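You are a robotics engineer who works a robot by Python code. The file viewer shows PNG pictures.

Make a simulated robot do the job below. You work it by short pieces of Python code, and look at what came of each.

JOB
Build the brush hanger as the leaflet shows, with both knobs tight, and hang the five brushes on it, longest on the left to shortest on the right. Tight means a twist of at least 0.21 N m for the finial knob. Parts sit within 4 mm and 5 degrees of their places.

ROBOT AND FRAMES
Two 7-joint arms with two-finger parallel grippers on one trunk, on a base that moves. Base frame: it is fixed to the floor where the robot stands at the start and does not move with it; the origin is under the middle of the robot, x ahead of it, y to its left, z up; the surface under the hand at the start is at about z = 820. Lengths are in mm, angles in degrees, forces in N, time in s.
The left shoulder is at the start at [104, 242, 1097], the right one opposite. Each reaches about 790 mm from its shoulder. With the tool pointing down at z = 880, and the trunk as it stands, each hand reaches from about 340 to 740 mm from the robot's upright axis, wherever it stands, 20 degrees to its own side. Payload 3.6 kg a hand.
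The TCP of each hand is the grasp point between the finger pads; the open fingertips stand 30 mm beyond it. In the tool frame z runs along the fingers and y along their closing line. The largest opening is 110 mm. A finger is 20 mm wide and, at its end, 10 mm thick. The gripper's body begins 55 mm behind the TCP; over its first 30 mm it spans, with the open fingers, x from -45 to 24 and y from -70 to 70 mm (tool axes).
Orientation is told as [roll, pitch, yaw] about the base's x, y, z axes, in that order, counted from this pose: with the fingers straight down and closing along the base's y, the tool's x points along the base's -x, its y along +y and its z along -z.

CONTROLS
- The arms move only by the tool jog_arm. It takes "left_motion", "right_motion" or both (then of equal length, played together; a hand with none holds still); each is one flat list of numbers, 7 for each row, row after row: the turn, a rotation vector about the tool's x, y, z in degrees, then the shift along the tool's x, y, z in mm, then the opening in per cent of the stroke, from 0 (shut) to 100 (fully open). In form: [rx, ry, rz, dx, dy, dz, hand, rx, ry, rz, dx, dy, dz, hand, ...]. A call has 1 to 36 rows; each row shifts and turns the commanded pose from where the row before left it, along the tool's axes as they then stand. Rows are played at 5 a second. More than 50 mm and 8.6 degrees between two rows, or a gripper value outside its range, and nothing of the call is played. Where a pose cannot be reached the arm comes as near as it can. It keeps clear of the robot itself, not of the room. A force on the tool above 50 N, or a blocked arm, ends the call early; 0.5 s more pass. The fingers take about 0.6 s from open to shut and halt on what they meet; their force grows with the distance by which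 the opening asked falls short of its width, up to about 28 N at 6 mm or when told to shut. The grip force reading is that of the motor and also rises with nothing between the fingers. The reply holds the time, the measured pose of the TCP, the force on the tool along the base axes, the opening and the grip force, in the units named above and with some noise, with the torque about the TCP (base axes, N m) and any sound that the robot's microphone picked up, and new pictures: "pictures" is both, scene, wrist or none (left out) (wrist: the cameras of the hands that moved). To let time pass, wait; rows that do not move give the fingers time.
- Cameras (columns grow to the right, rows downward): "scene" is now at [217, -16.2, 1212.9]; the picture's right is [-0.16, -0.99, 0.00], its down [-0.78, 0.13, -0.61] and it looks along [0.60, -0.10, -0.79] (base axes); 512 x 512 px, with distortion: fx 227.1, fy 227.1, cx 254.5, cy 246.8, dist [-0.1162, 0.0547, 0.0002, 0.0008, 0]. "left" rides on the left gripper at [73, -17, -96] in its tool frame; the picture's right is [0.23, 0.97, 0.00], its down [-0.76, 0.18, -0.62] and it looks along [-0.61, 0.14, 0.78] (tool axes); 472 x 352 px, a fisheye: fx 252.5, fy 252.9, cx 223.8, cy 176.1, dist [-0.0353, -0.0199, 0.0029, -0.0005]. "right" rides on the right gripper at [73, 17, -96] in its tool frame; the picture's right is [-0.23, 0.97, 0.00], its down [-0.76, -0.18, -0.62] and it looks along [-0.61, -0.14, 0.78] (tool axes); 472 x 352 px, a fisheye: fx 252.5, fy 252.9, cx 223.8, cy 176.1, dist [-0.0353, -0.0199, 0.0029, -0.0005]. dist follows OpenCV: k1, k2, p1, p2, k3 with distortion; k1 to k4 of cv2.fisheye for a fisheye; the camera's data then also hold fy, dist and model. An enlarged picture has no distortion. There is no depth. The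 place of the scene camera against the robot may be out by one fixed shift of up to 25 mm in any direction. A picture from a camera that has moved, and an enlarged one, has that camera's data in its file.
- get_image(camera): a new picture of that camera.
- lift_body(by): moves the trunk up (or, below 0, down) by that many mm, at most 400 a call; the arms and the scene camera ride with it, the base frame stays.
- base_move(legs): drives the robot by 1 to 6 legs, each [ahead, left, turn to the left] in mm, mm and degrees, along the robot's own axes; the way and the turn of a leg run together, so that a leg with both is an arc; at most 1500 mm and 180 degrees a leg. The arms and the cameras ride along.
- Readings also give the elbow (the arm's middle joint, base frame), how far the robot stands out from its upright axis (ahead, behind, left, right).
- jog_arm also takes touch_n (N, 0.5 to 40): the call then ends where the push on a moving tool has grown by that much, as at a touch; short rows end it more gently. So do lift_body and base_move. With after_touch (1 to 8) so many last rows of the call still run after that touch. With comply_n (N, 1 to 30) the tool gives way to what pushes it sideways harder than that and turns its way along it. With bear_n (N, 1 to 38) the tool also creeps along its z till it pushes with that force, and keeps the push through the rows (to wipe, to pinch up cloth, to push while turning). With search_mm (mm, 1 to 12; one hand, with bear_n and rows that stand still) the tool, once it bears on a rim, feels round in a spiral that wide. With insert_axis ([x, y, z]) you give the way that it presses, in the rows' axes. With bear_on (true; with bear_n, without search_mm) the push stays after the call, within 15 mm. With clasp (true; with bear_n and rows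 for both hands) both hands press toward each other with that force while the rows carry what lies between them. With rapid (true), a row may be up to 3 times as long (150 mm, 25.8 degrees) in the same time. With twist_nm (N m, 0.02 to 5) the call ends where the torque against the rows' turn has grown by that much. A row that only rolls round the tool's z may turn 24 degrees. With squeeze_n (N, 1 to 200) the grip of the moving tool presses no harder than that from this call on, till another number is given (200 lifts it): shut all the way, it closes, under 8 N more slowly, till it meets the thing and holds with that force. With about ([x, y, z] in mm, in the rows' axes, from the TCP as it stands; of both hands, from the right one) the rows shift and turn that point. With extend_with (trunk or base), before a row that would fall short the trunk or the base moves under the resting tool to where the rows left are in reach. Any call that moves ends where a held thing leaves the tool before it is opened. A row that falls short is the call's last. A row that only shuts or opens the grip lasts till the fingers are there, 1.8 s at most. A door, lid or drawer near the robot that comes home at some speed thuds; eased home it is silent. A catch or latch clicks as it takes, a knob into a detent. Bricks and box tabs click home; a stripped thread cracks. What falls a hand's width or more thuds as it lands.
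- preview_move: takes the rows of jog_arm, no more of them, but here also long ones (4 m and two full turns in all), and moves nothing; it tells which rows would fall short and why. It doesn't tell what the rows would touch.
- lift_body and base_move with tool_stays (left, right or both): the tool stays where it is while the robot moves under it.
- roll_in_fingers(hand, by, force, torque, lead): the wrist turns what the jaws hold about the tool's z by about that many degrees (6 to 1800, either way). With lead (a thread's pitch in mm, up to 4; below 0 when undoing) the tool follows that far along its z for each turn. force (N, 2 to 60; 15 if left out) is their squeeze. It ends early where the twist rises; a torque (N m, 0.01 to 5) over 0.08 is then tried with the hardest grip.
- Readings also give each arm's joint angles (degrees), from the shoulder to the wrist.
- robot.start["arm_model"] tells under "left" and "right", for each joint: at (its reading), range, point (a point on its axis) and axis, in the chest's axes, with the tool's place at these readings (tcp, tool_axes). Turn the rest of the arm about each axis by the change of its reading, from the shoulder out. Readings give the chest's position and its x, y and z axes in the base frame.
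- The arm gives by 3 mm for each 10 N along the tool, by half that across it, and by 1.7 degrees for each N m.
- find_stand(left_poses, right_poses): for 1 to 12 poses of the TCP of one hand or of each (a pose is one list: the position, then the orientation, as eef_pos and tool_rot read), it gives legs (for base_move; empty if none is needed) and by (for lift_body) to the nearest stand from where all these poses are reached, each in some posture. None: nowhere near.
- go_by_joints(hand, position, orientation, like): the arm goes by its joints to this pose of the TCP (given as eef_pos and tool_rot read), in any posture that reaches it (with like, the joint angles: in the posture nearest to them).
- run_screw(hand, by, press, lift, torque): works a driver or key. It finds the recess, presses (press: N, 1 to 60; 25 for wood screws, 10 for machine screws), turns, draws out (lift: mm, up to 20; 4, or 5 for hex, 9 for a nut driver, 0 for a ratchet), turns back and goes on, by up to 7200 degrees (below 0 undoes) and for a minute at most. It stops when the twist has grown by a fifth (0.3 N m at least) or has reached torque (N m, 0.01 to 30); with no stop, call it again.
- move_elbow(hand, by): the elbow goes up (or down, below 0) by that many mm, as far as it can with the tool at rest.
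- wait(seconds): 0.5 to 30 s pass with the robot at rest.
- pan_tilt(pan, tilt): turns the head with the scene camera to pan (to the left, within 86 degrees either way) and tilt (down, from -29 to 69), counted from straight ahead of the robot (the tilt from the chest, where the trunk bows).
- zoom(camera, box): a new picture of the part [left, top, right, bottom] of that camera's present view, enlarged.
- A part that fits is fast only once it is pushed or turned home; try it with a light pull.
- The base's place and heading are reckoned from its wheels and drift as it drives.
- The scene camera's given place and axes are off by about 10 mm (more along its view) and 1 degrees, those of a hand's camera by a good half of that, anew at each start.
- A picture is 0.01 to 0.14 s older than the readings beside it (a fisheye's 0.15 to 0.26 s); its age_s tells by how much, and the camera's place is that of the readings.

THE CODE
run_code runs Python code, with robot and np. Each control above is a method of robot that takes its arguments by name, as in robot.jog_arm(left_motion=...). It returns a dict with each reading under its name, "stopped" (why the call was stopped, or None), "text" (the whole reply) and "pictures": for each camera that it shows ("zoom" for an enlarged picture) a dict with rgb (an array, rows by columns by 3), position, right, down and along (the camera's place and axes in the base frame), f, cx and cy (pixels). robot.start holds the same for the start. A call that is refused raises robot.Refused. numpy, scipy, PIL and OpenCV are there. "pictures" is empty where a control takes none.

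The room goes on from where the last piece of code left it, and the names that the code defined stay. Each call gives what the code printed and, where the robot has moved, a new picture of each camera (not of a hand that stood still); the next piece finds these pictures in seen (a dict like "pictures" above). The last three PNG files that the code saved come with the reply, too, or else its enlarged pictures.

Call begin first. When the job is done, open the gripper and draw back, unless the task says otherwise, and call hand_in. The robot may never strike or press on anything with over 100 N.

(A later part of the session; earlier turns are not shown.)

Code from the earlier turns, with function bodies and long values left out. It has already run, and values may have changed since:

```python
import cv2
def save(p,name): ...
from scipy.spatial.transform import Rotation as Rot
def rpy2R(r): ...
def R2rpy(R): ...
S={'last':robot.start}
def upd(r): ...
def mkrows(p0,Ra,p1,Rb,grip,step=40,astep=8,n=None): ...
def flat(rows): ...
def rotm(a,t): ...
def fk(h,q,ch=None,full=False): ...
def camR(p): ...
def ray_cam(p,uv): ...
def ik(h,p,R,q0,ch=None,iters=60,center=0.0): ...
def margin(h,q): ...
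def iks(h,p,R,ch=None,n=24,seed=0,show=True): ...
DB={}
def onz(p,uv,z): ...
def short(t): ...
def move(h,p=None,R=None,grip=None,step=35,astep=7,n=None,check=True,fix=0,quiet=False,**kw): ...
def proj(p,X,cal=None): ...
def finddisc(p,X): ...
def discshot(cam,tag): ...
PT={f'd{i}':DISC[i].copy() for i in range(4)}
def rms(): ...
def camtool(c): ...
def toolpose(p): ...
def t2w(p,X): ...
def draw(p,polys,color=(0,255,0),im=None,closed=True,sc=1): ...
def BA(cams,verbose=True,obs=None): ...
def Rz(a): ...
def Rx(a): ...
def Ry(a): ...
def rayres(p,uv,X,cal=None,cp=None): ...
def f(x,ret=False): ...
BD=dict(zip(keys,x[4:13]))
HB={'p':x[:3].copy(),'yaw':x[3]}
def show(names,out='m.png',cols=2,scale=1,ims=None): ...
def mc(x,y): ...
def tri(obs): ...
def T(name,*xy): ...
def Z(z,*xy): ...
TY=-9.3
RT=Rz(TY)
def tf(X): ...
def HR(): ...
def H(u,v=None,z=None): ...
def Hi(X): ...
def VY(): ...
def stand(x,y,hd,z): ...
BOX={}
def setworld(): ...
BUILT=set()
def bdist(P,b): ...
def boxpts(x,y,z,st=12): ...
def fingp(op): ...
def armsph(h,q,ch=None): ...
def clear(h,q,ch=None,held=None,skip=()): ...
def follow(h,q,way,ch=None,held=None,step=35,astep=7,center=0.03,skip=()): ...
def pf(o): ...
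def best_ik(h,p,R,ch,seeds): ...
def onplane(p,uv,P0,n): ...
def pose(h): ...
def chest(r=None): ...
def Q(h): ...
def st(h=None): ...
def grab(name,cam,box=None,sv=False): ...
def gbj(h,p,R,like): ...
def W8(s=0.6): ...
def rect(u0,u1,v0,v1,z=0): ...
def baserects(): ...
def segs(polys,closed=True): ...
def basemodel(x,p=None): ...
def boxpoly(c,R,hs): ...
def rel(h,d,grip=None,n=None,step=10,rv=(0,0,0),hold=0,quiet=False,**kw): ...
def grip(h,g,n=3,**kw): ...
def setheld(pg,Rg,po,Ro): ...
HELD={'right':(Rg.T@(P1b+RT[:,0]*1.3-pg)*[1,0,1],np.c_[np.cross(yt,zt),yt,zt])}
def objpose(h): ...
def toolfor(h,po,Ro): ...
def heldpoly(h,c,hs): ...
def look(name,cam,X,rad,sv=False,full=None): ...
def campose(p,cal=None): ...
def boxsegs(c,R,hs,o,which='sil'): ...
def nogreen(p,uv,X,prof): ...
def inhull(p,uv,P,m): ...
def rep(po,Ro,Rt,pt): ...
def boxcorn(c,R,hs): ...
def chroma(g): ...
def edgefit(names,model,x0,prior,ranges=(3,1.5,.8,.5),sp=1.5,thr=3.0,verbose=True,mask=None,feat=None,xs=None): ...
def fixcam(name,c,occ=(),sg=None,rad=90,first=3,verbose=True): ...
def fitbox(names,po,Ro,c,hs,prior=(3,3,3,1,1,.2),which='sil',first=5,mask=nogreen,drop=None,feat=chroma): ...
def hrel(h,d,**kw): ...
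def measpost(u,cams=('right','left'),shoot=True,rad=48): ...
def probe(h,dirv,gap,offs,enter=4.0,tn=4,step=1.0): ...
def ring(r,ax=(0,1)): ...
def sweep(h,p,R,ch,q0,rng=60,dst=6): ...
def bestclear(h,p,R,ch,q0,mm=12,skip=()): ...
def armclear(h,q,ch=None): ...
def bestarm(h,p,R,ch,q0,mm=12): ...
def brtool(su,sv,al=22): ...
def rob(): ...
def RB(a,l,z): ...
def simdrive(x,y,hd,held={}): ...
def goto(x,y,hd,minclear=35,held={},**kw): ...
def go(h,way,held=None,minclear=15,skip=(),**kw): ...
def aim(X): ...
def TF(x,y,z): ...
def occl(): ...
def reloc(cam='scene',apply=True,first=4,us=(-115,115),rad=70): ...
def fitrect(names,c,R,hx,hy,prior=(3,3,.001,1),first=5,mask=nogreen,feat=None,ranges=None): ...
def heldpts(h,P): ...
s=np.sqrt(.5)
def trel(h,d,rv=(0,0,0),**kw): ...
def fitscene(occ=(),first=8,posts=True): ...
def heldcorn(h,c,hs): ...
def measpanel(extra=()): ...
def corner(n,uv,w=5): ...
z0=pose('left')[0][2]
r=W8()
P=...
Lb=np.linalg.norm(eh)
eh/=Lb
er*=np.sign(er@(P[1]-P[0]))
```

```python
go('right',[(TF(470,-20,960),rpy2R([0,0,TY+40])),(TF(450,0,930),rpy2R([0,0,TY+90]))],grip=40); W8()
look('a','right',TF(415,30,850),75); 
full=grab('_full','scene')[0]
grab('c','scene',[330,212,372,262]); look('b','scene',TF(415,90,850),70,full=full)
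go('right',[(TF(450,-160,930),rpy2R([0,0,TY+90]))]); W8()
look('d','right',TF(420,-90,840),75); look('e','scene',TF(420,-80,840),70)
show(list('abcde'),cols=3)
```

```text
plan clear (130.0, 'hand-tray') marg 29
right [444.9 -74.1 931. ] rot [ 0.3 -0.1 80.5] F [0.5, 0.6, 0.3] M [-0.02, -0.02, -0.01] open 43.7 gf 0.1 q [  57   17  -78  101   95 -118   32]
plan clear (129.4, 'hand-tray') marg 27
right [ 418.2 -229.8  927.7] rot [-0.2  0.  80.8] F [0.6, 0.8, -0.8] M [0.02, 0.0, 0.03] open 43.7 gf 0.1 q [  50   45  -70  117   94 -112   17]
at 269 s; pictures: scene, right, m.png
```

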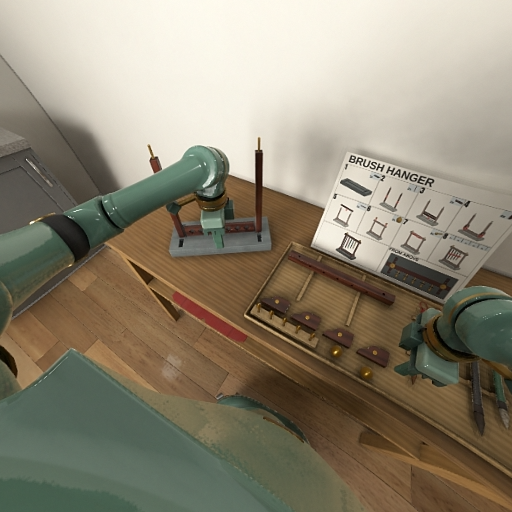

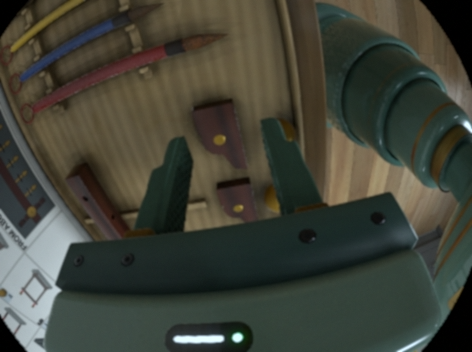

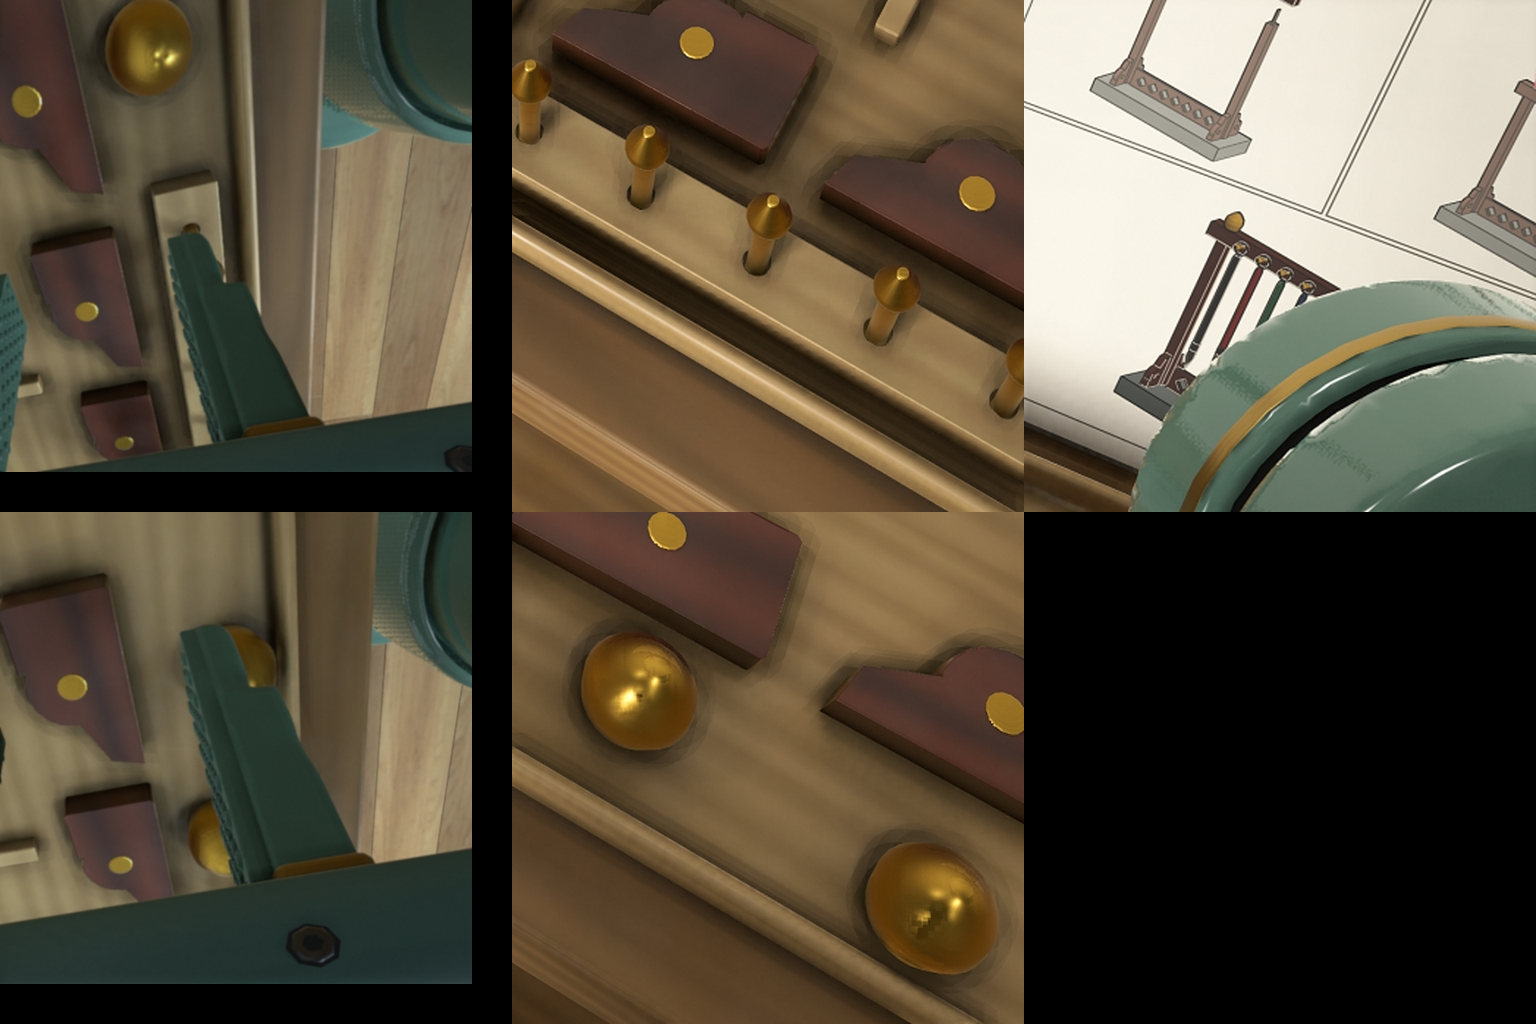

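```python
BRP=np.array([(0,0),(35.6,0),(35.2,23.3),(33,23.6),(35.7,30.3),(33.4,38.3),(27.6,44.2),(19.3,47.6),(11.5,64.5),(0,68.5)])
def brface(y): return np.c_[BRP[:,0],np.full(len(BRP),y),BRP[:,1]]
RBR=RT@np.array([[1,0,0],[0,0,-1],[0,1,0]]).T
BRY=[104.4,16.4,-71.5,-159.3]
def hoverbr(i,hh=11):
    Rg=rpy2R([0,0,TY+90])
    go('right',[(TF(463.1,BRY[i]+hh,900),Rg)],grip=38); W8()
    po=TF(445.3,BRY[i],830.7); look('a','right',po+RBR@[18,-6,25],45)
    d=finddisc(DB['a'],po+RBR@[18.7,-6,31.3])
    if d is not None: po=po+(onz('a',d,836.6)[0]-(po+RBR@[18.7,-5.9,31.3]))
    def model(x,p=None): return segs([brface(-5.9)])@(Rz(x[3])@RBR).T+po+x[:3]
    x=edgefit(['a'],model,np.zeros(4),np.array([1,1,.001,1]),ranges=(1.2,.8,.5),mask=nogreen,thr=1.5)
    po=po+x[:3]; Ro=Rz(x[3])@RBR; tp,tR=toolpose(DB['a'])
    tgt=po+Ro@[17.8,0,hh]; d=tgt-tp; d[2]=0; print('bracket',tf(po),'shift',tf(d),'yaw',x[3]+TY+90-R2rpy(tR)[2])
    fing=[]
    for sg in (-1,1): fing.append(rect(-10,10,sg*21,sg*31)@tR.T+[tgt[0],tgt[1],836])
    show(['a'],ims=[draw('a',fing,(255,255,0),draw('a',model(x),closed=False))])
    return d,x[3]+TY+90-R2rpy(tR)[2]
d,dy=hoverbr(3)
```

```text
plan clear (100.0, 'hand-tray') marg 34
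right [ 431.  -220.9  900.5] rot [ 0.   0.  80.8] F [0.1, 0.2, -0.4] M [0.0, -0.01, -0.01] open 42.2 gf 0.0 q [  48   41  -71  111   89 -109   13]
fit [-0.29 -0.37  0.    0.06] n [114] med 0.09
bracket [ 444.28 -159.19  830.7 ] shift [0.47 0.07 0.  ] yaw -0.10518928072485778
at 270 s; pictures: scene, right, m.png
```

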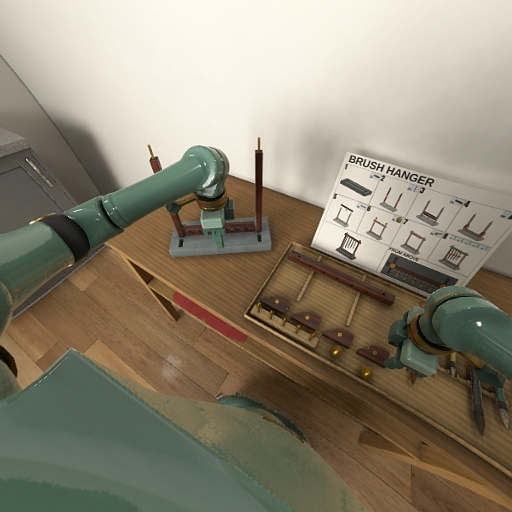

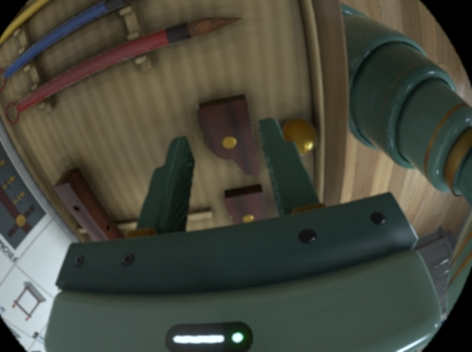

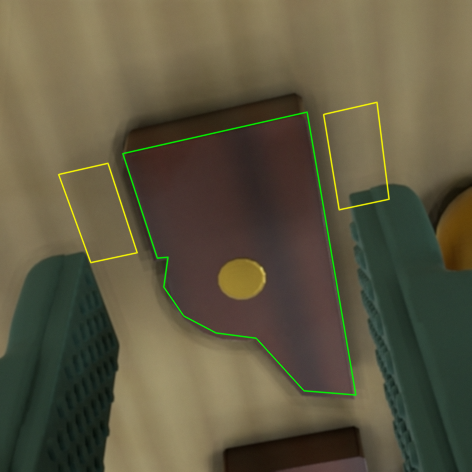

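```python
AL=22.; sa,ca=np.sin(np.radians(AL)),np.cos(np.radians(AL))
RLB=np.array([[ca,0,-sa],[0,-1,0],[-sa,0,-ca]]).T   # left tool axes in bracket frame
PLB=np.array([20,0,27.])-RLB[:,2]*30
BRPTS=boxpts((0,36),(-6,6),(0,68),12)
def pickbr(d,dy,hh=11):
    rel('right',d,rv=(0,0,dy),n=1,quiet=True)
    r=rel('right',[0,0,856-pose('right')[0][2]],touch_n=3,step=5)
    if r['stopped']:
        assert pose('right')[0][2]<858.5; rel('right',[0,0,1],n=1,quiet=True)
    r=grip('right',0); assert 33<r['right_opening']<37
    pg,Rg_=pose('right'); Ro=np.array([[0,-1,0],[0,0,1],[-1,0,0]]).T
    HELD['right']=(np.array([hh,17.8,pg[2]-830.7]),Ro*1.0)
    rel('right',[0,0,70],step=15,quiet=True)
Rho=Rx(-45)@Ry(-AL/2)@np.array([[1,0,0],[0,1,0],[0,0,1.]]); Rho=np.array([[1,0,0],[0,s,-s],[0,s,s]]).T@Ry(-AL); 
pickbr(d,dy); print(objpose('right')[1]-RBR)
pho=np.array([440.,-10,1010])
pr,Rr=toolfor('right',pho,Rho); Rl=Rho@RLB; pl=pho+Rho@PLB; print(R2rpy(Rr),R2rpy(Rl))
pf(follow('right',Q('right'),[(pr,Rr)]))
wl=[(np.array([480,150,1050.]),rpy2R([-20,0,-120])),(pl-Rl[:,2]*90,Rl),(pl,Rl)]
pf(follow('left',Q('left'),wl))
```

```text
right [ 432.8 -221.1  856.2] rot [-0.1  0.  80.8] F [-0.4, -0.7, 0.1] M [-0.05, 0.02, 0.05] open 42.2 gf 0.1 q [  44   39  -71  105   82 -102    7]
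right [ 433.3 -221.3  856.5] rot [ 0.1  0.  80.6] F [-0.2, -0.5, -0.4] M [0.02, -0.02, 0.0] open 34.9 gf 28.4 q [  44   39  -71  104   82 -102    7]
[[-0. -0.  0.]
 [-0.  0. -0.]
 [-0.  0.  0.]]
[-20.54 -40.97 119.74] [ 45.   0. 180.]
    q [ 47.  24. -54. 111.  98. -87. -25.] marg 27 err 0.0 dq 6 clear 137.1 hand-tray
    q [  75.   38.  -75.  104.  147. -145.   10.] marg 17 err 0.0 dq 5 clear 62.6 hand-postR
    q [  31.   38.  -17.  129.  122. -112.  -80.] marg 14 err 0.0 dq 8 clear 110.2 elbow-postL
    q [  25.   26.  -24.  125.  104. -110.  -85.] marg 15 err 0.0 dq 6 clear 133.3 hand-postR
at 276 s; pictures: scene, right
```

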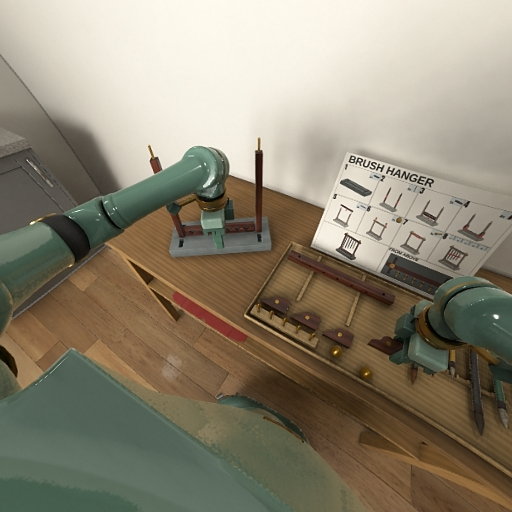

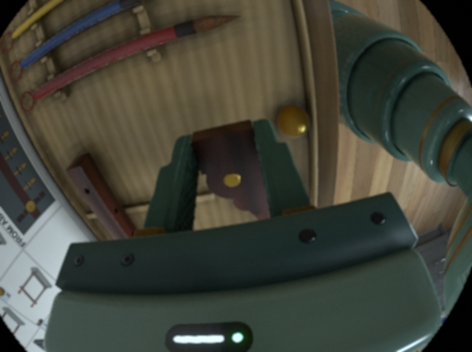

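```python
def brsegs(po,Ro,o,hy=5.9,which='vis'):
    ol=(o-po)@Ro; n=len(BRP); E=np.roll(BRP,-1,0)-BRP; N=np.c_[E[:,1],-E[:,0]]; vis=np.sum(N*(ol[[0,2]]-BRP),1)>0; out=[]
    for sg in (-1,1):
        F=brface(sg*hy); fv=sg*ol[1]>hy
        for i in range(n):
            k=int(fv)+int(vis[i])
            if i in (2,3): continue
            if k==1 or (k==2 and which=='vis'): out.append([F[i],F[(i+1)%n]])
    for i in (0,1,8,9):
        k=int(vis[i])+int(vis[i-1])
        if k==1 or (k==2 and which=='vis'): out.append([brface(-hy)[i],brface(hy)[i]])
    return np.array(out)
def brpoly(po,Ro): return [brface(sg*5.9)@Ro.T+po for sg in (-1,1)]
def fitbr(names,po,Ro,prior=(3,3,3,.5,.5,.5),first=4,which='vis',feat=chroma,mask=nogreen):
    Sg={id(DB[n]):brsegs(po,Ro,campose(DB[n])[0],which=which) for n in names}; c=np.array([18,0,25.])
    def PR(x):
        R=Rot.from_rotvec(np.radians(x[3:])).as_matrix()@Ro; return po+Ro@c+x[:3]-R@c,R
    def model(x,p): a,b=PR(x); return Sg[id(p)]@b.T+a
    x=np.zeros(6)
    if first>1.5: x=edgefit(names,model,np.zeros(6),np.array(prior,float),ranges=(first,first*.6),mask=mask,sp=1.0,feat=feat,thr=2,verbose=False)
    x=edgefit(names,model,np.zeros(6),np.array(prior,float),ranges=(1.5,1,.6),mask=mask,sp=1.0,thr=2,xs=x)
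    return PR(x),[model(x,DB[n]) for n in names]
def fingpoly(h,p=None):
    tp,tR=pose(h) if p is None else toolpose(p); op=S['last'][h+'_opening']/2
    return [np.array([[10,sg*op,0],[10,sg*op,30],[-10,sg*op,30],[-10,sg*op,0]])@tR.T+tp for sg in (-1,1)]
go('right',[(pr,Rr)],step=30)
go('left',wl[:2]+[(pl-Rl[:,2]*45,Rl)],grip=27); W8()
po,Ro=objpose('right')
look('a','left',po+Ro@[18,0,45],40); look('b','right',po+Ro@[22,0,55],55)
mp=brpoly(po,Ro)+fingpoly('left')
show(['a','b'],ims=[draw('a',mp),draw('b',mp)],scale=1.3)
```

```text
plan clear (137.1, 'hand-tray') marg 27
right [ 450.8  -17.9 1039.4] rot [-20.8 -41.2 119.9] F [-0.2, 0.5, -0.4] M [-0.01, -0.03, -0.01] open 34.9 gf 27.8 q [ 46  24 -54 112  98 -86 -25]
plan clear (62.4, 'hand-postR') marg 14
left [ 447.7   68.6 1086.2] rot [  44.9   -0.3 -179.7] F [0.2, -0.5, -0.3] M [-0.02, 0.01, 0.04] open 29.6 gf 0.0 q [  30   36  -24  128  111 -105  -84]
at 284 s; pictures: scene, right, left, m.png
```

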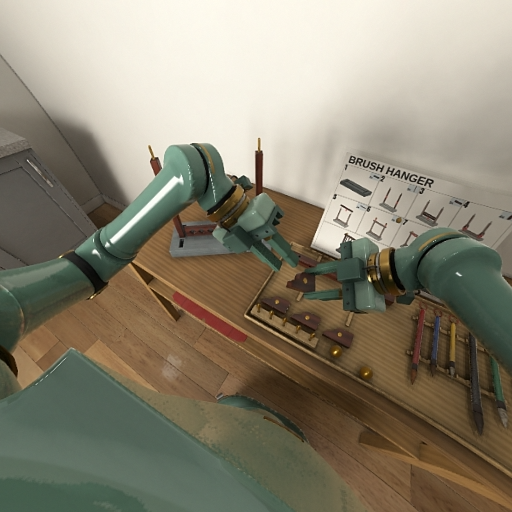

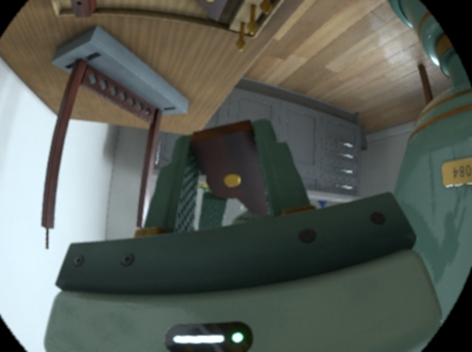

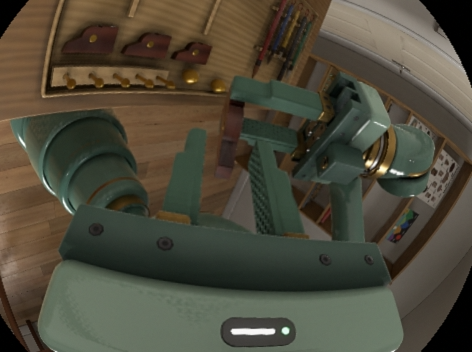

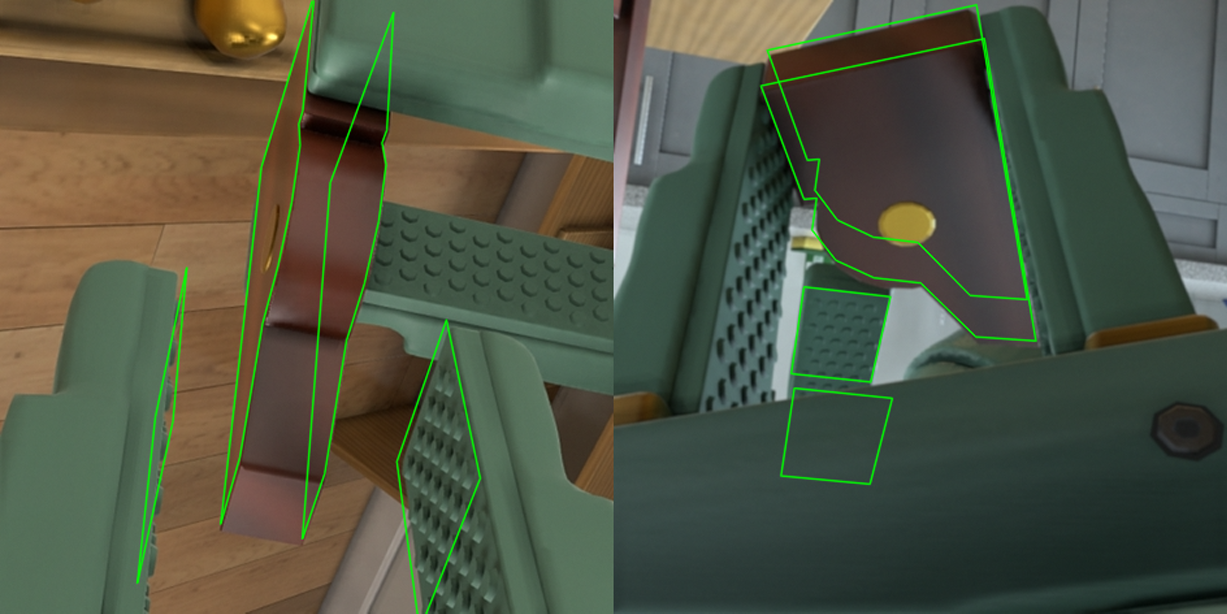

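```python
def takebr():
    r=trel('left',[0,0,45],step=7,touch_n=3,quiet=True); assert not r['stopped']
    W8(); po,Ro=objpose('right'); look('a','left',po+Ro@[18,0,45],40)
    (p1,R1),ms=fitbr(['a'],po,Ro,prior=(1,1,1,.3,.3,.3),first=1.5); tp,tR=toolpose(DB['a']); pin=tR.T@(p1-tp); Rin=tR.T@R1
    yoff=(pin+Rin@[20,0,35])[1]; print('in tool',pin,'yoff',yoff,np.degrees(Rot.from_matrix(Rin@RLB).as_rotvec()))
    if 0.5<abs(yoff)<4: trel('left',[0,yoff,0],n=1,quiet=True)
    r=grip('left',0); assert 10<r['left_opening']<13
    grip('right',55,quiet=True); trel('right',[0,0,-60],step=20,quiet=True)
    ang=np.degrees(Rot.from_matrix(Rin@RLB).as_rotvec())[1]
    HELD['left']=(pin*[1,0,1],Ry(ang)@RLB.T); print('held',HELD['left'][0])
def slot(su,sv): return H(su*BD['a'],sv*(30.95-17.8),0),np.c_[HR()[:,1]*sv,-HR()[:,0]*sv,[0,0,1]]
takebr()
go('right',[(np.array([440.,-160,1040]),rpy2R([-10,-10,90]))])
ps,Rs=slot(1,-1); hp=heldpts('left',BRPTS)
pt,Rt=toolfor('left',ps+[0,0,8],Rs); print(R2rpy(Rt))
wl=[(np.array([480,100,1030.]),rpy2R([20,0,-100])),(np.array([520,130,1000.]),rpy2R([0,-10,-20])),(pt+HR()@[0,-40,30],Rt),(pt+HR()@[0,-10,0],Rt)]
pf(follow('left',Q('left'),wl,held=hp,skip=('base',)))
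```

```text
fit [ 0.18  0.37  0.94  0.31 -0.41  0.07] n [250] med 0.07
in tool [-10.17   3.05  63.51] yoff 3.4883473121537367 [0.51 0.31 0.91]
left [ 448.3   33.4 1057.3] rot [  45.2   -0.1 -179.9] F [-0.7, -0.9, -0.1] M [-0.05, -0.04, -0.07] open 10.8 gf 28.5 q [  28   29  -28  125  103 -105  -85]
held [-10.17   0.    63.51]
plan clear (202.8, 'upper-tray') marg 17
right [ 440.6 -160.6 1041.8] rot [-10.3 -10.1  90.1] F [-0.6, 0.8, 0.6] M [-0.04, 0.02, -0.01] open 61.0 gf 0.0 q [  63   41  -68  127  101 -112   20]
[  0.   -22.31  26.3 ]
    q [  46.   35.  -54.  130.   93. -137.   25.] marg 10 err 0.0 dq 10 clear 113.3 held-tray
    q [  52.   40.  -58.  115.   96. -120.   87.] marg 15 err 0.0 dq 6 clear 84.6 held-tray
    q [  51.   31.  -59.   94.   70. -113.  118.] marg 31 err 0.0 dq 5 clear 44.2 held-postR
    q [  51.   29.  -60.   84.   64. -103.  108.] marg 52 err 0.0 dq 5 clear 14.2 held-postR
at 292 s; pictures: scene, right, left, 622_zoom.png
```

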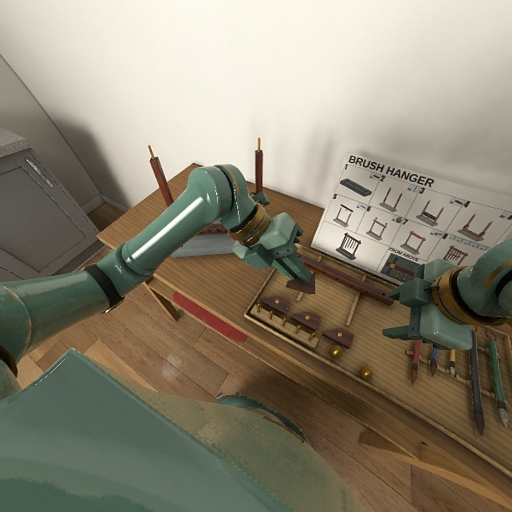

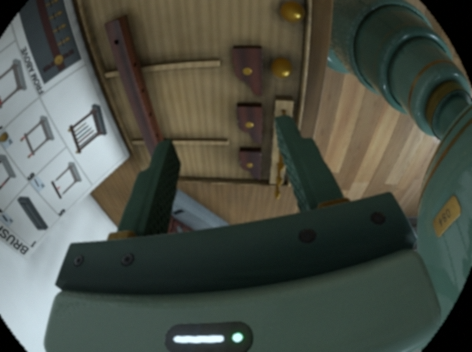

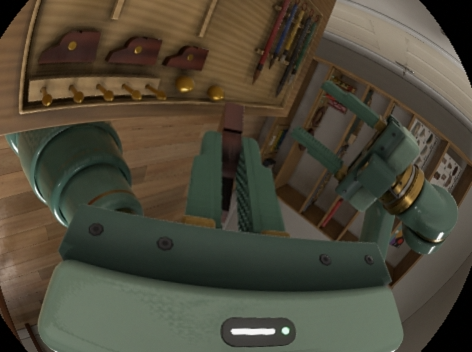

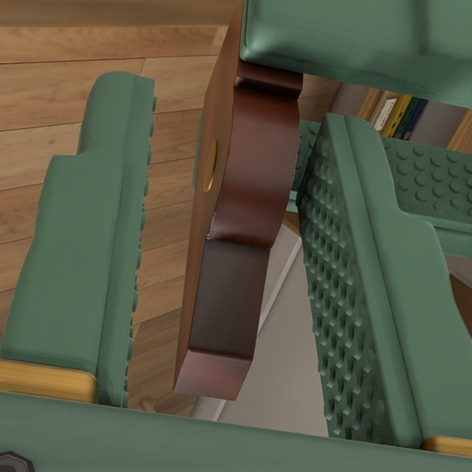

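```python
def measbr(su,sv,cams=('left','scene'),first=3,shoot=True,hfix=False):
    if shoot: W8()
    po,Ro=objpose('left'); ps,Rs=slot(su,sv); nm=[]
    for n,c in zip('abc',cams):
        if not shoot or look(n,c,ps+Rs@[22,0,18],52) is not None: nm.append(n)
    occ=occl()+[np.vstack(brpoly(po,Ro))]
    for n in nm: fixcam(n,ps+Rs@[18,0,0],occ,first=first)
    # start from the pose seen by the holding hand's camera
    tp,tR=toolpose(DB['a']); po,Ro=tp+tR@HELD['left'][0],tR@HELD['left'][1]
    (p1,R1),ms=fitbr(nm,po,Ro,prior=(.7,.7,.7,.2,.2,.2),first=1.5)
    e=(p1+R1@[17.8,0,0]-ps-Rs@[17.8,0,0])@HR(); er=np.degrees(Rot.from_matrix(R1@Rs.T).as_rotvec())@HR()
    print('err uvz',e,'rot',er,'| prior-only',(po+Ro@[17.8,0,0]-ps-Rs@[17.8,0,0])@HR())
    show(nm,ims=[draw(n,[H(r) for r in baserects()],(255,255,0),draw(n,m,closed=False)) for n,m in zip(nm,ms)],cols=3,scale=1.2)
    return e,er
go('left',wl,held=hp,skip=('base',),minclear=10)
e,er=measbr(1,-1)
```

```text
plan clear (14.2, 'held-postR') marg 10
left [639.9 169.1 911.4] rot [  0.4 -22.2  26.2] F [0.9, 0.2, 0.1] M [0.03, 0.02, 0.02] open 10.7 gf 27.7 q [  45   25  -48   84   58 -108  104]
fit [-1.22  0.86 -0.33 -0.02 -0.01  0.07] n [202] med 0.01
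fit [-1.15  1.94 -0.21  0.02  0.01 -0.03] n [151] med 0.08
fit [-0.28 -0.94  1.33 -0.26 -0.17  0.01] n [123, 87] med 0.11
err uvz [  0.73 -10.62   7.71] rot [-0.05  0.08 -0.12] | prior-only [-0.12 -9.96  6.38]
at 302 s; pictures: scene, left, m.png
```

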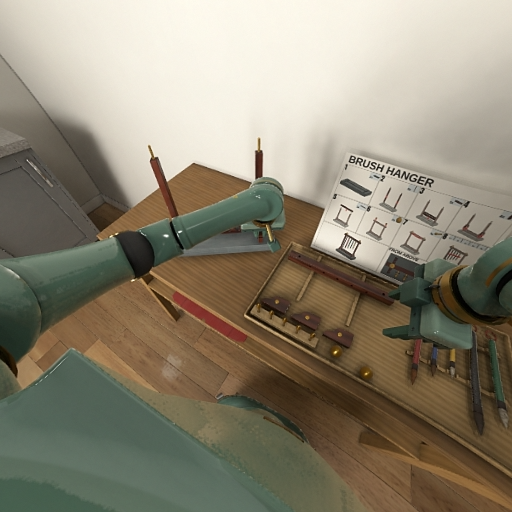

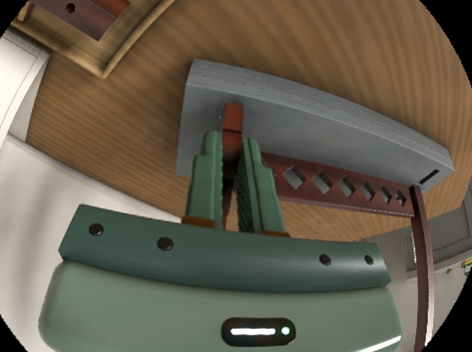

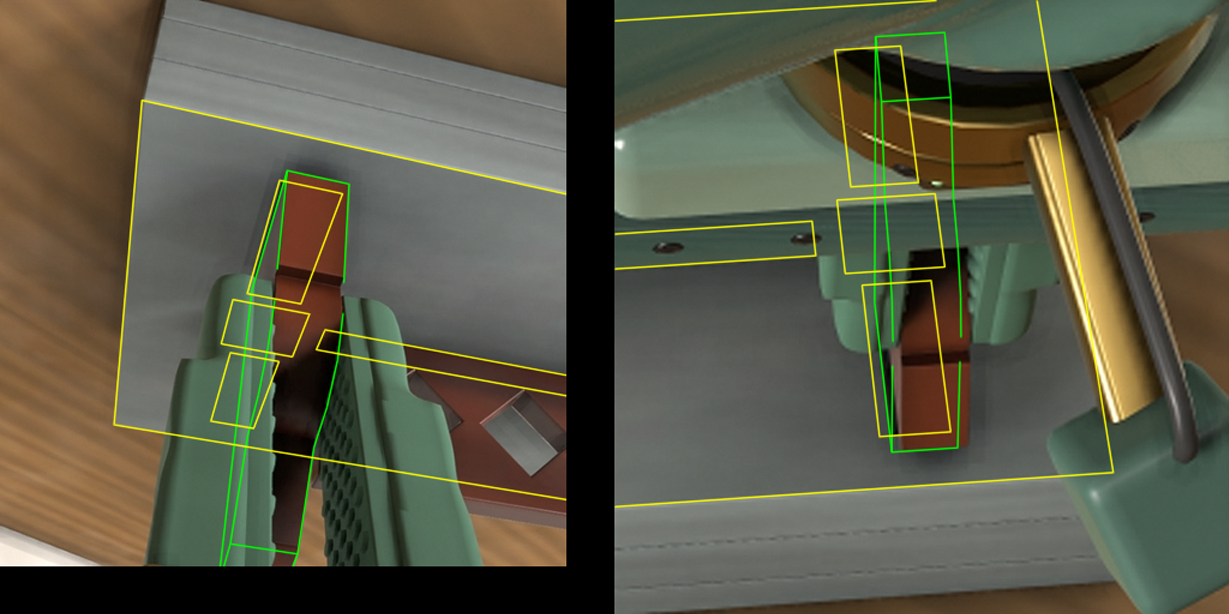

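```python
hrel('left',[-0.3,10.2,-4],step=4,touch_n=3,hold=1)
e,er=measbr(1,-1,cams=('left',))
```

```text
left [649.2 171.7 908. ] rot [  0.3 -22.2  26.2] F [0.3, 0.4, -0.4] M [-0.02, -0.01, 0.0] open 10.7 gf 28.1 q [  45   25  -48   81   57 -106  101]
fit [-0.34  0.22 -0.09 -0.06 -0.03  0.11] n [205] med 0.02
fit [ 0.56 -0.23 -0.11 -0.21 -0.18  0.08] n [130] med 0.06
err uvz [ 0.56 -0.22  2.15] rot [ 0.    0.07 -0.05] | prior-only [-0.02 -0.65  2.25]
at 303 s; pictures: scene, left, m.png
```

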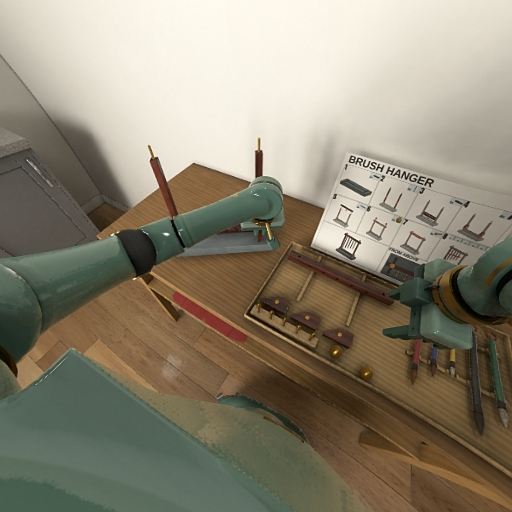

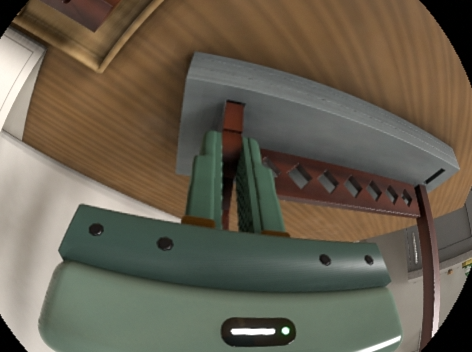

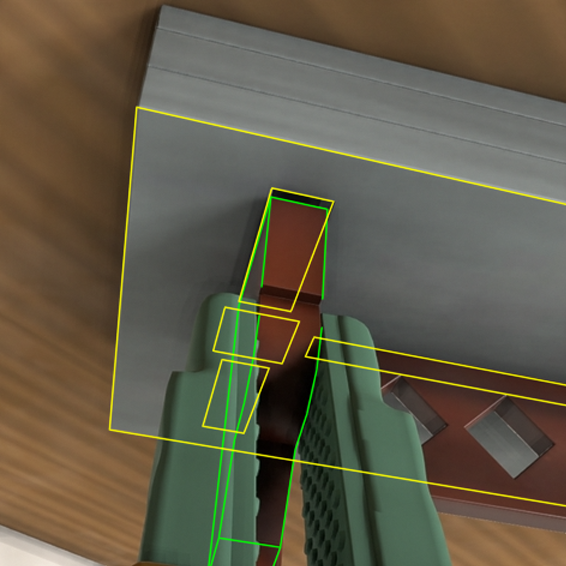

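```python
def seatbr(e,su,sv):
    hrel('left',[-e[0],-e[1],0],n=1,quiet=True); z0=pose('left')[0][2]
    ok=probe('left',[0,0,-1],e[2],ring(0.45)[:1],enter=4.5)
    if ok:
        r=hrel('left',[0,0,-16],step=1.5,touch_n=8,hold=1); print('depth',z0-pose('left')[0][2]-e[2])
    W8(); look('a','left',H(su*BD['a'],sv*45,3),20); show(['a']); return ok
ok=seatbr(e*[.8,1,1],1,-1)
```

```text
try 0 [0. 0. 0.] went -0.2 stop [-1.0, 0.6, 0.4] [0.01, 0.04, 0.03]
at 306 s; pictures: scene, m.png
```

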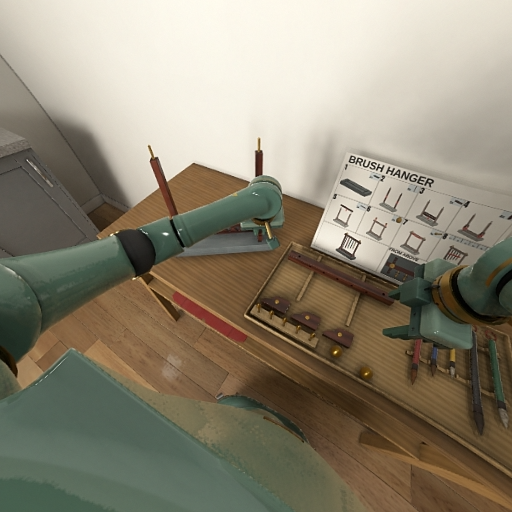

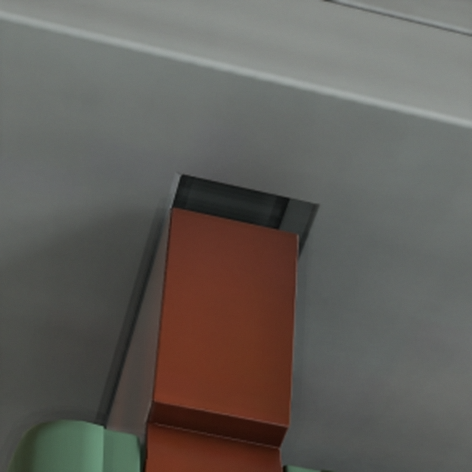

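```python
z0=pose('left')[0][2]
r=hrel('left',[0,0,-7],step=.8,touch_n=2.5,hold=1); print(z0-pose('left')[0][2]); r=W8(); print(r['left_mean force'],r['left_moment'])
look('a','left',H(BD['a'],-45,3),20); show(['a'],scale=1.3)
```

```text
left [648.8 171.5 908.4] rot [ -0.2 -22.1  26.3] F [-0.2, -0.4, 2.0] M [0.03, -0.04, 0.0] open 10.7 gf 28.1 q [  45   25  -48   81   57 -105  101]
STOPPED: stopped in row 5 (left hand): the force on the tool changed by as much as was asked; the commanded pose now lies on the row's line, as far along as the tool got
0.7000000000000455
[-0.37, 0.12, 1.57] [0.0, -0.03, 0.0]
at 308 s; pictures: scene, m.png
```

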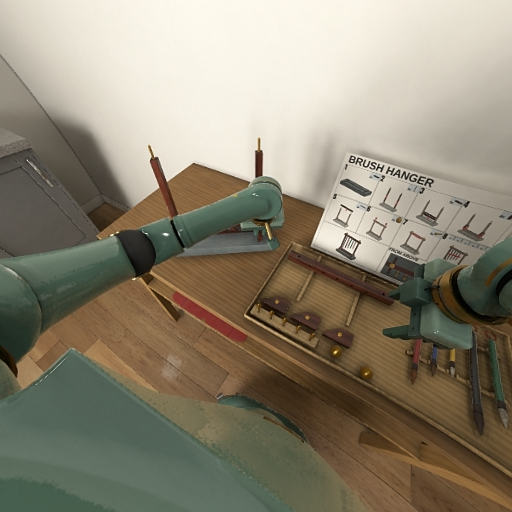

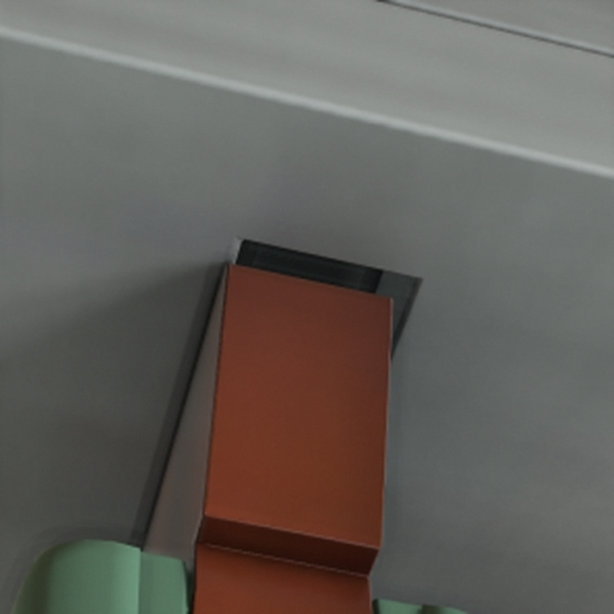

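```python
def rimoff(b1,b2,s1,s2):
    X=Hi(Z(HB['p'][2],b1,b2,s1,s2)); print(X[:,:2]); return (X[0]+X[1]-X[2]-X[3])/2
o=rimoff((229,264),(393,298),(235,237),(421,278)); print(o)
hrel('left',[0,0,2],n=1,quiet=True)
ok=seatbr(np.array([o[0],o[1]-0.55,1.7]),1,-1)
```

```text
[[131.16 -46.07]
 [119.09 -46.29]
 [131.29 -48.61]
 [117.71 -48.67]]
[0.63 2.46 0.  ]
try 0 [0. 0. 0.] went 2.8 stop [2.4, 1.3, 0.1] [0.02, -0.09, -0.03]
at 312 s; pictures: scene, m.png
```

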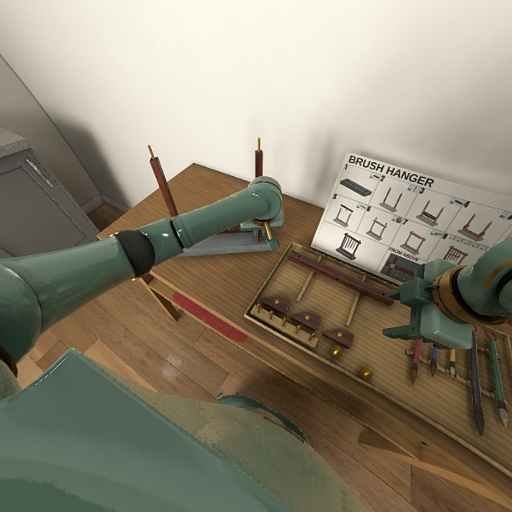

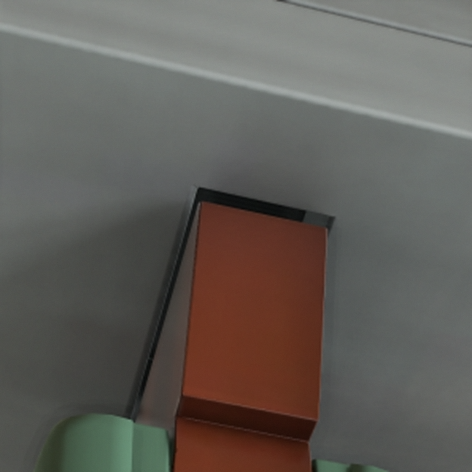

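```python
hrel('left',[0.1,0.3,0],n=1,quiet=True); z0=pose('left')[0][2]
r=hrel('left',[0,0,-20],step=1,touch_n=7,hold=1); print(z0-pose('left')[0][2]); r=W8(); print(r['left_mean force']@HR(),r['left_moment']@HR())
look('a','left',H(BD['a'],-45,3),20); show(['a'])
```

```text
left [646.4 171.4 896.3] rot [ -0.1 -22.4  26.3] F [2.5, 2.3, 2.7] M [0.09, -0.12, -0.03] open 10.7 gf 28.0 q [  44   24  -48   80   55 -103  100]
STOPPED: stopped in row 18 (left hand): the force on the tool changed by as much as was asked; the commanded pose now lies on the row's line, as far along as the tool got
12.600000000000023
[-0.76  2.84  2.36] [0.12 0.07 0.03]
at 317 s; pictures: scene, left, m.png
```

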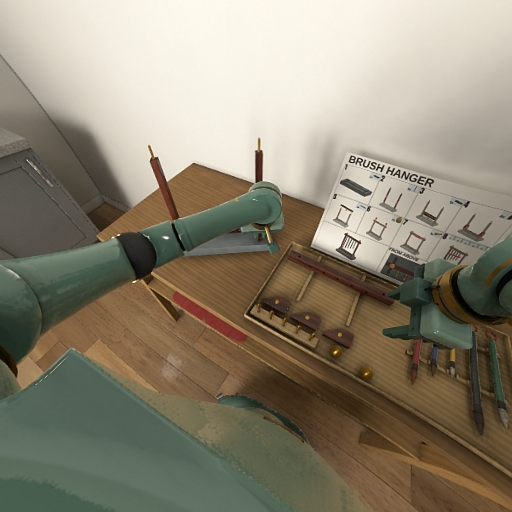

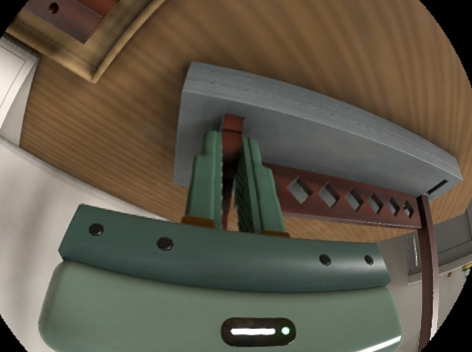

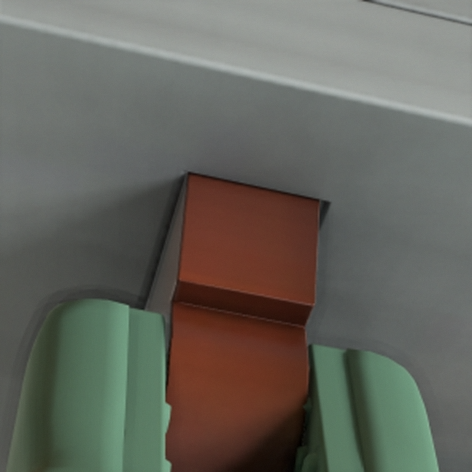

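```python
hrel('left',[-0.1,0.6,0],n=1,quiet=True)
r=hrel('left',[0,0,-6],step=.8,touch_n=8,hold=1)
grip('left',22); trel('left',[0,0,-50],step=12); W8()
ps,Rs=slot(1,-1); look('a','left',ps+Rs@[22,0,18],52); fixcam('a',ps+Rs@[18,0,0],occl()+[np.vstack(brpoly(ps-[0,0,12],Rs))])
show(['a'],ims=[draw('a',brpoly(ps-[0,0,12],Rs))],scale=1.3)
```

```text
left [646.3 171.5 896.3] rot [ -0.4 -22.5  26.3] F [0.2, -0.3, 1.8] M [0.05, 0.02, 0.01] open 10.7 gf 28.0 q [  44   24  -48   80   55 -102  100]
STOPPED: stopped in row 8 (left hand): the force on the tool changed by as much as was asked; the commanded pose now lies on the row's line, as far along as the tool got
left [647.3 172.9 896. ] rot [ -0.2 -21.9  26.3] F [0.1, -0.2, -0.2] M [0.0, 0.0, 0.0] open 24.3 gf 0.1 q [  44   24  -48   80   56 -103  100]
left [629.5 164.3 942.3] rot [ -0.2 -21.9  26.3] F [0.5, -0.2, 0.2] M [0.0, -0.04, -0.05] open 24.3 gf 0.1 q [  44   26  -45   90   63 -116  108]
fit [-0.86  0.24 -0.25 -0.07 -0.05 -0.02] n [202] med 0.02
at 322 s; pictures: scene, left, m.png
```

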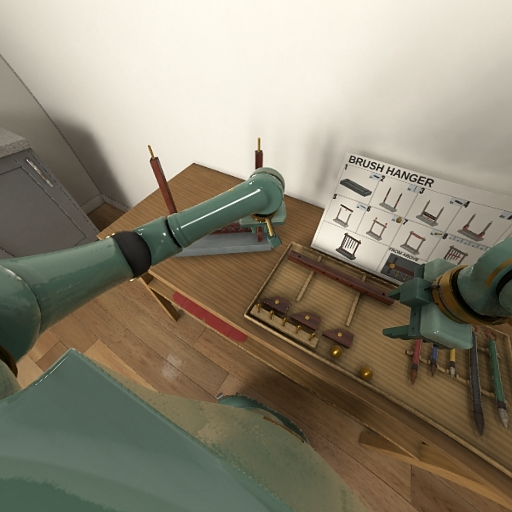

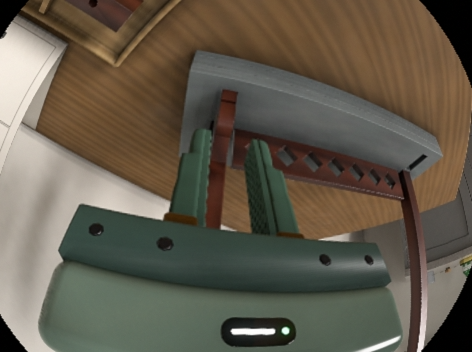

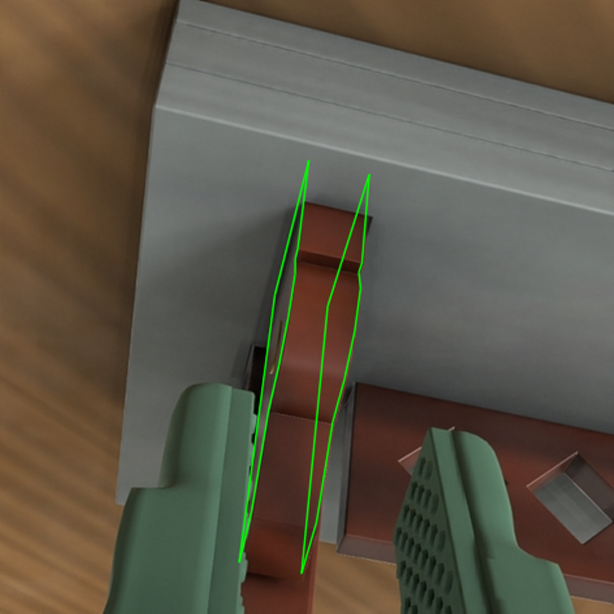

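```python
def addbr(su,sv):
    BOX[f'br{su}{sv}']=(H(su*BD['a'],sv*31,22),HR(),np.array([6,18,35.]))
addbr(1,-1)
go('left',[(pose('left')[0]+HR()@[0,-40,30],pose('left')[1]),(np.array([520,150,1010.]),rpy2R([0,-10,-20])),(np.array([480,150,1050.]),rpy2R([-20,0,-120]))],skip=('br1-1',))
d,dy=hoverbr(2,hh=3)
look('b','right',TF(435,-60,840),35); tp,tR=toolpose(DB['b']); fing=[rect(-10,10,21,31)@tR.T+[tp[0]+d[0],tp[1]+d[1],z] for z in (826,842)]
show(['b'],'n.png',ims=[draw('b',fing,(255,255,0))])
```

```text
plan clear (58.2, 'hand-postR') marg 16
left [ 481.   150.3 1049.8] rot [ -20.3   -0.3 -119.8] F [-0.3, 0.1, -0.3] M [-0.03, -0.05, 0.02] open 24.3 gf 0.1 q [  78   39  -80  104  145 -139    5]
plan clear (100.0, 'hand-tray') marg 21
right [ 445.2 -144.   899.7] rot [-0.1  0.  80.9] F [0.1, 0.6, -0.7] M [-0.03, 0.03, 0.03] open 41.9 gf 0.1 q [  54   29  -77  104   90 -110   21]
fit [-0.13 -0.43  0.   -0.22] n [113] med 0.07
bracket [444.23 -71.54 830.7 ] shift [-0.08  1.93  0.  ] yaw -0.3881085010934555
at 330 s; pictures: scene, right, left, m.png, n.png
```

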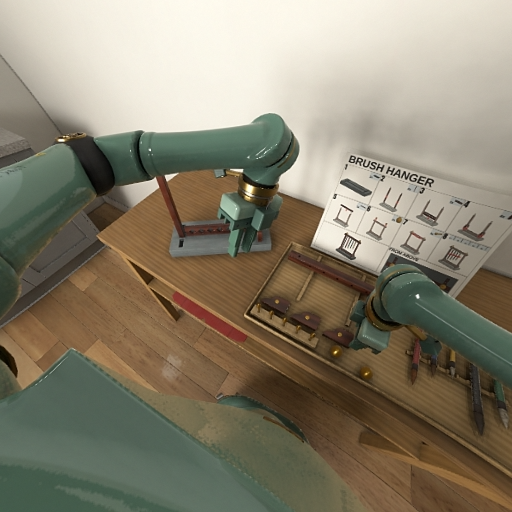

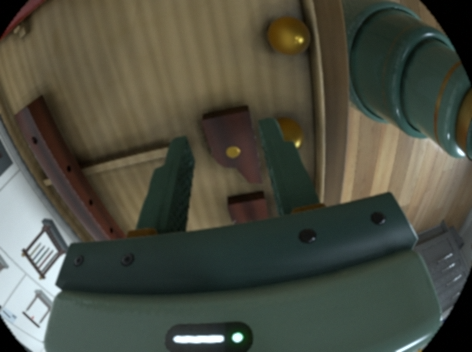

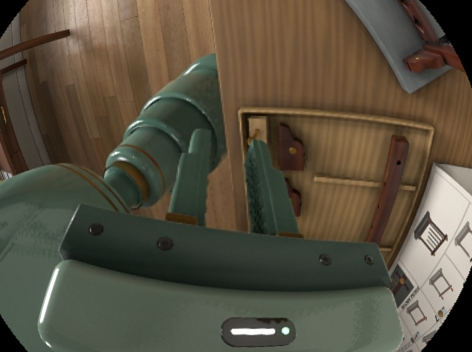

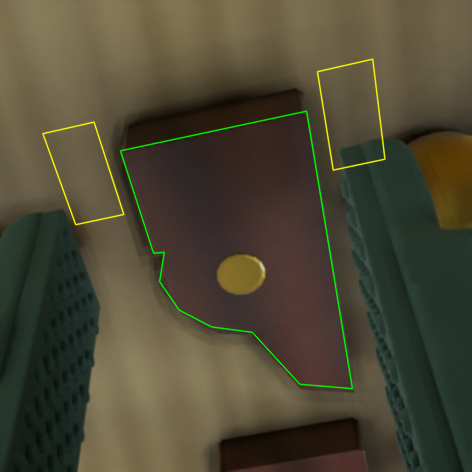

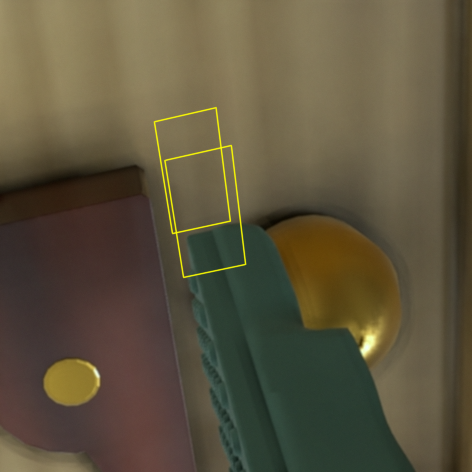

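```python
pickbr(d+TF(1.5,-1,0),dy,hh=2)
def handbr():
    pr,Rr=toolfor('right',pho,Rho); Rl=Rho@RLB; pl=pho+Rho@PLB
    go('right',[(pr,Rr)],step=30)
    go('left',[(pl-Rl[:,2]*90,Rl),(pl-Rl[:,2]*45,Rl)],grip=27); W8()
    po,Ro=objpose('right')
    look('a','left',po+Ro@[18,0,45],40); look('b','right',po+Ro@[22,0,45],55)
    mp=brpoly(po,Ro)+fingpoly('left')
    show(['a','b'],ims=[draw('a',mp),draw('b',mp)])
handbr()
```

```text
right [ 448.  -142.6  855.4] rot [-0.1 -0.3 80.3] F [-0.3, -0.4, -0.6] M [-0.02, 0.0, -0.03] open 41.9 gf 0.0 q [  49   27  -78   98   82 -104   15]
right [ 448.5 -142.7  855.3] rot [-0.  -0.2 80.2] F [-1.1, -0.4, 0.7] M [-0.01, -0.01, 0.01] open 34.8 gf 27.9 q [  49   27  -78   98   82 -104   15]
plan clear (134.8, 'hand-tray') marg 31
right [ 455.7  -19.9 1035. ] rot [-20.6 -40.7 120. ] F [-1.1, -0.1, 0.3] M [0.0, -0.02, 0.0] open 34.8 gf 28.0 q [ 47  24 -55 111  98 -86 -27]
plan clear (110.4, 'elbow-postL') marg 15
left [ 447.6   66.8 1086.1] rot [ 44.7  -0.3 179.9] F [-1.3, 0.6, 0.2] M [0.01, 0.0, 0.0] open 30.2 gf 0.1 q [  29   32  -21  128  113 -112  -81]
at 342 s; pictures: scene, right, left, m.png
```

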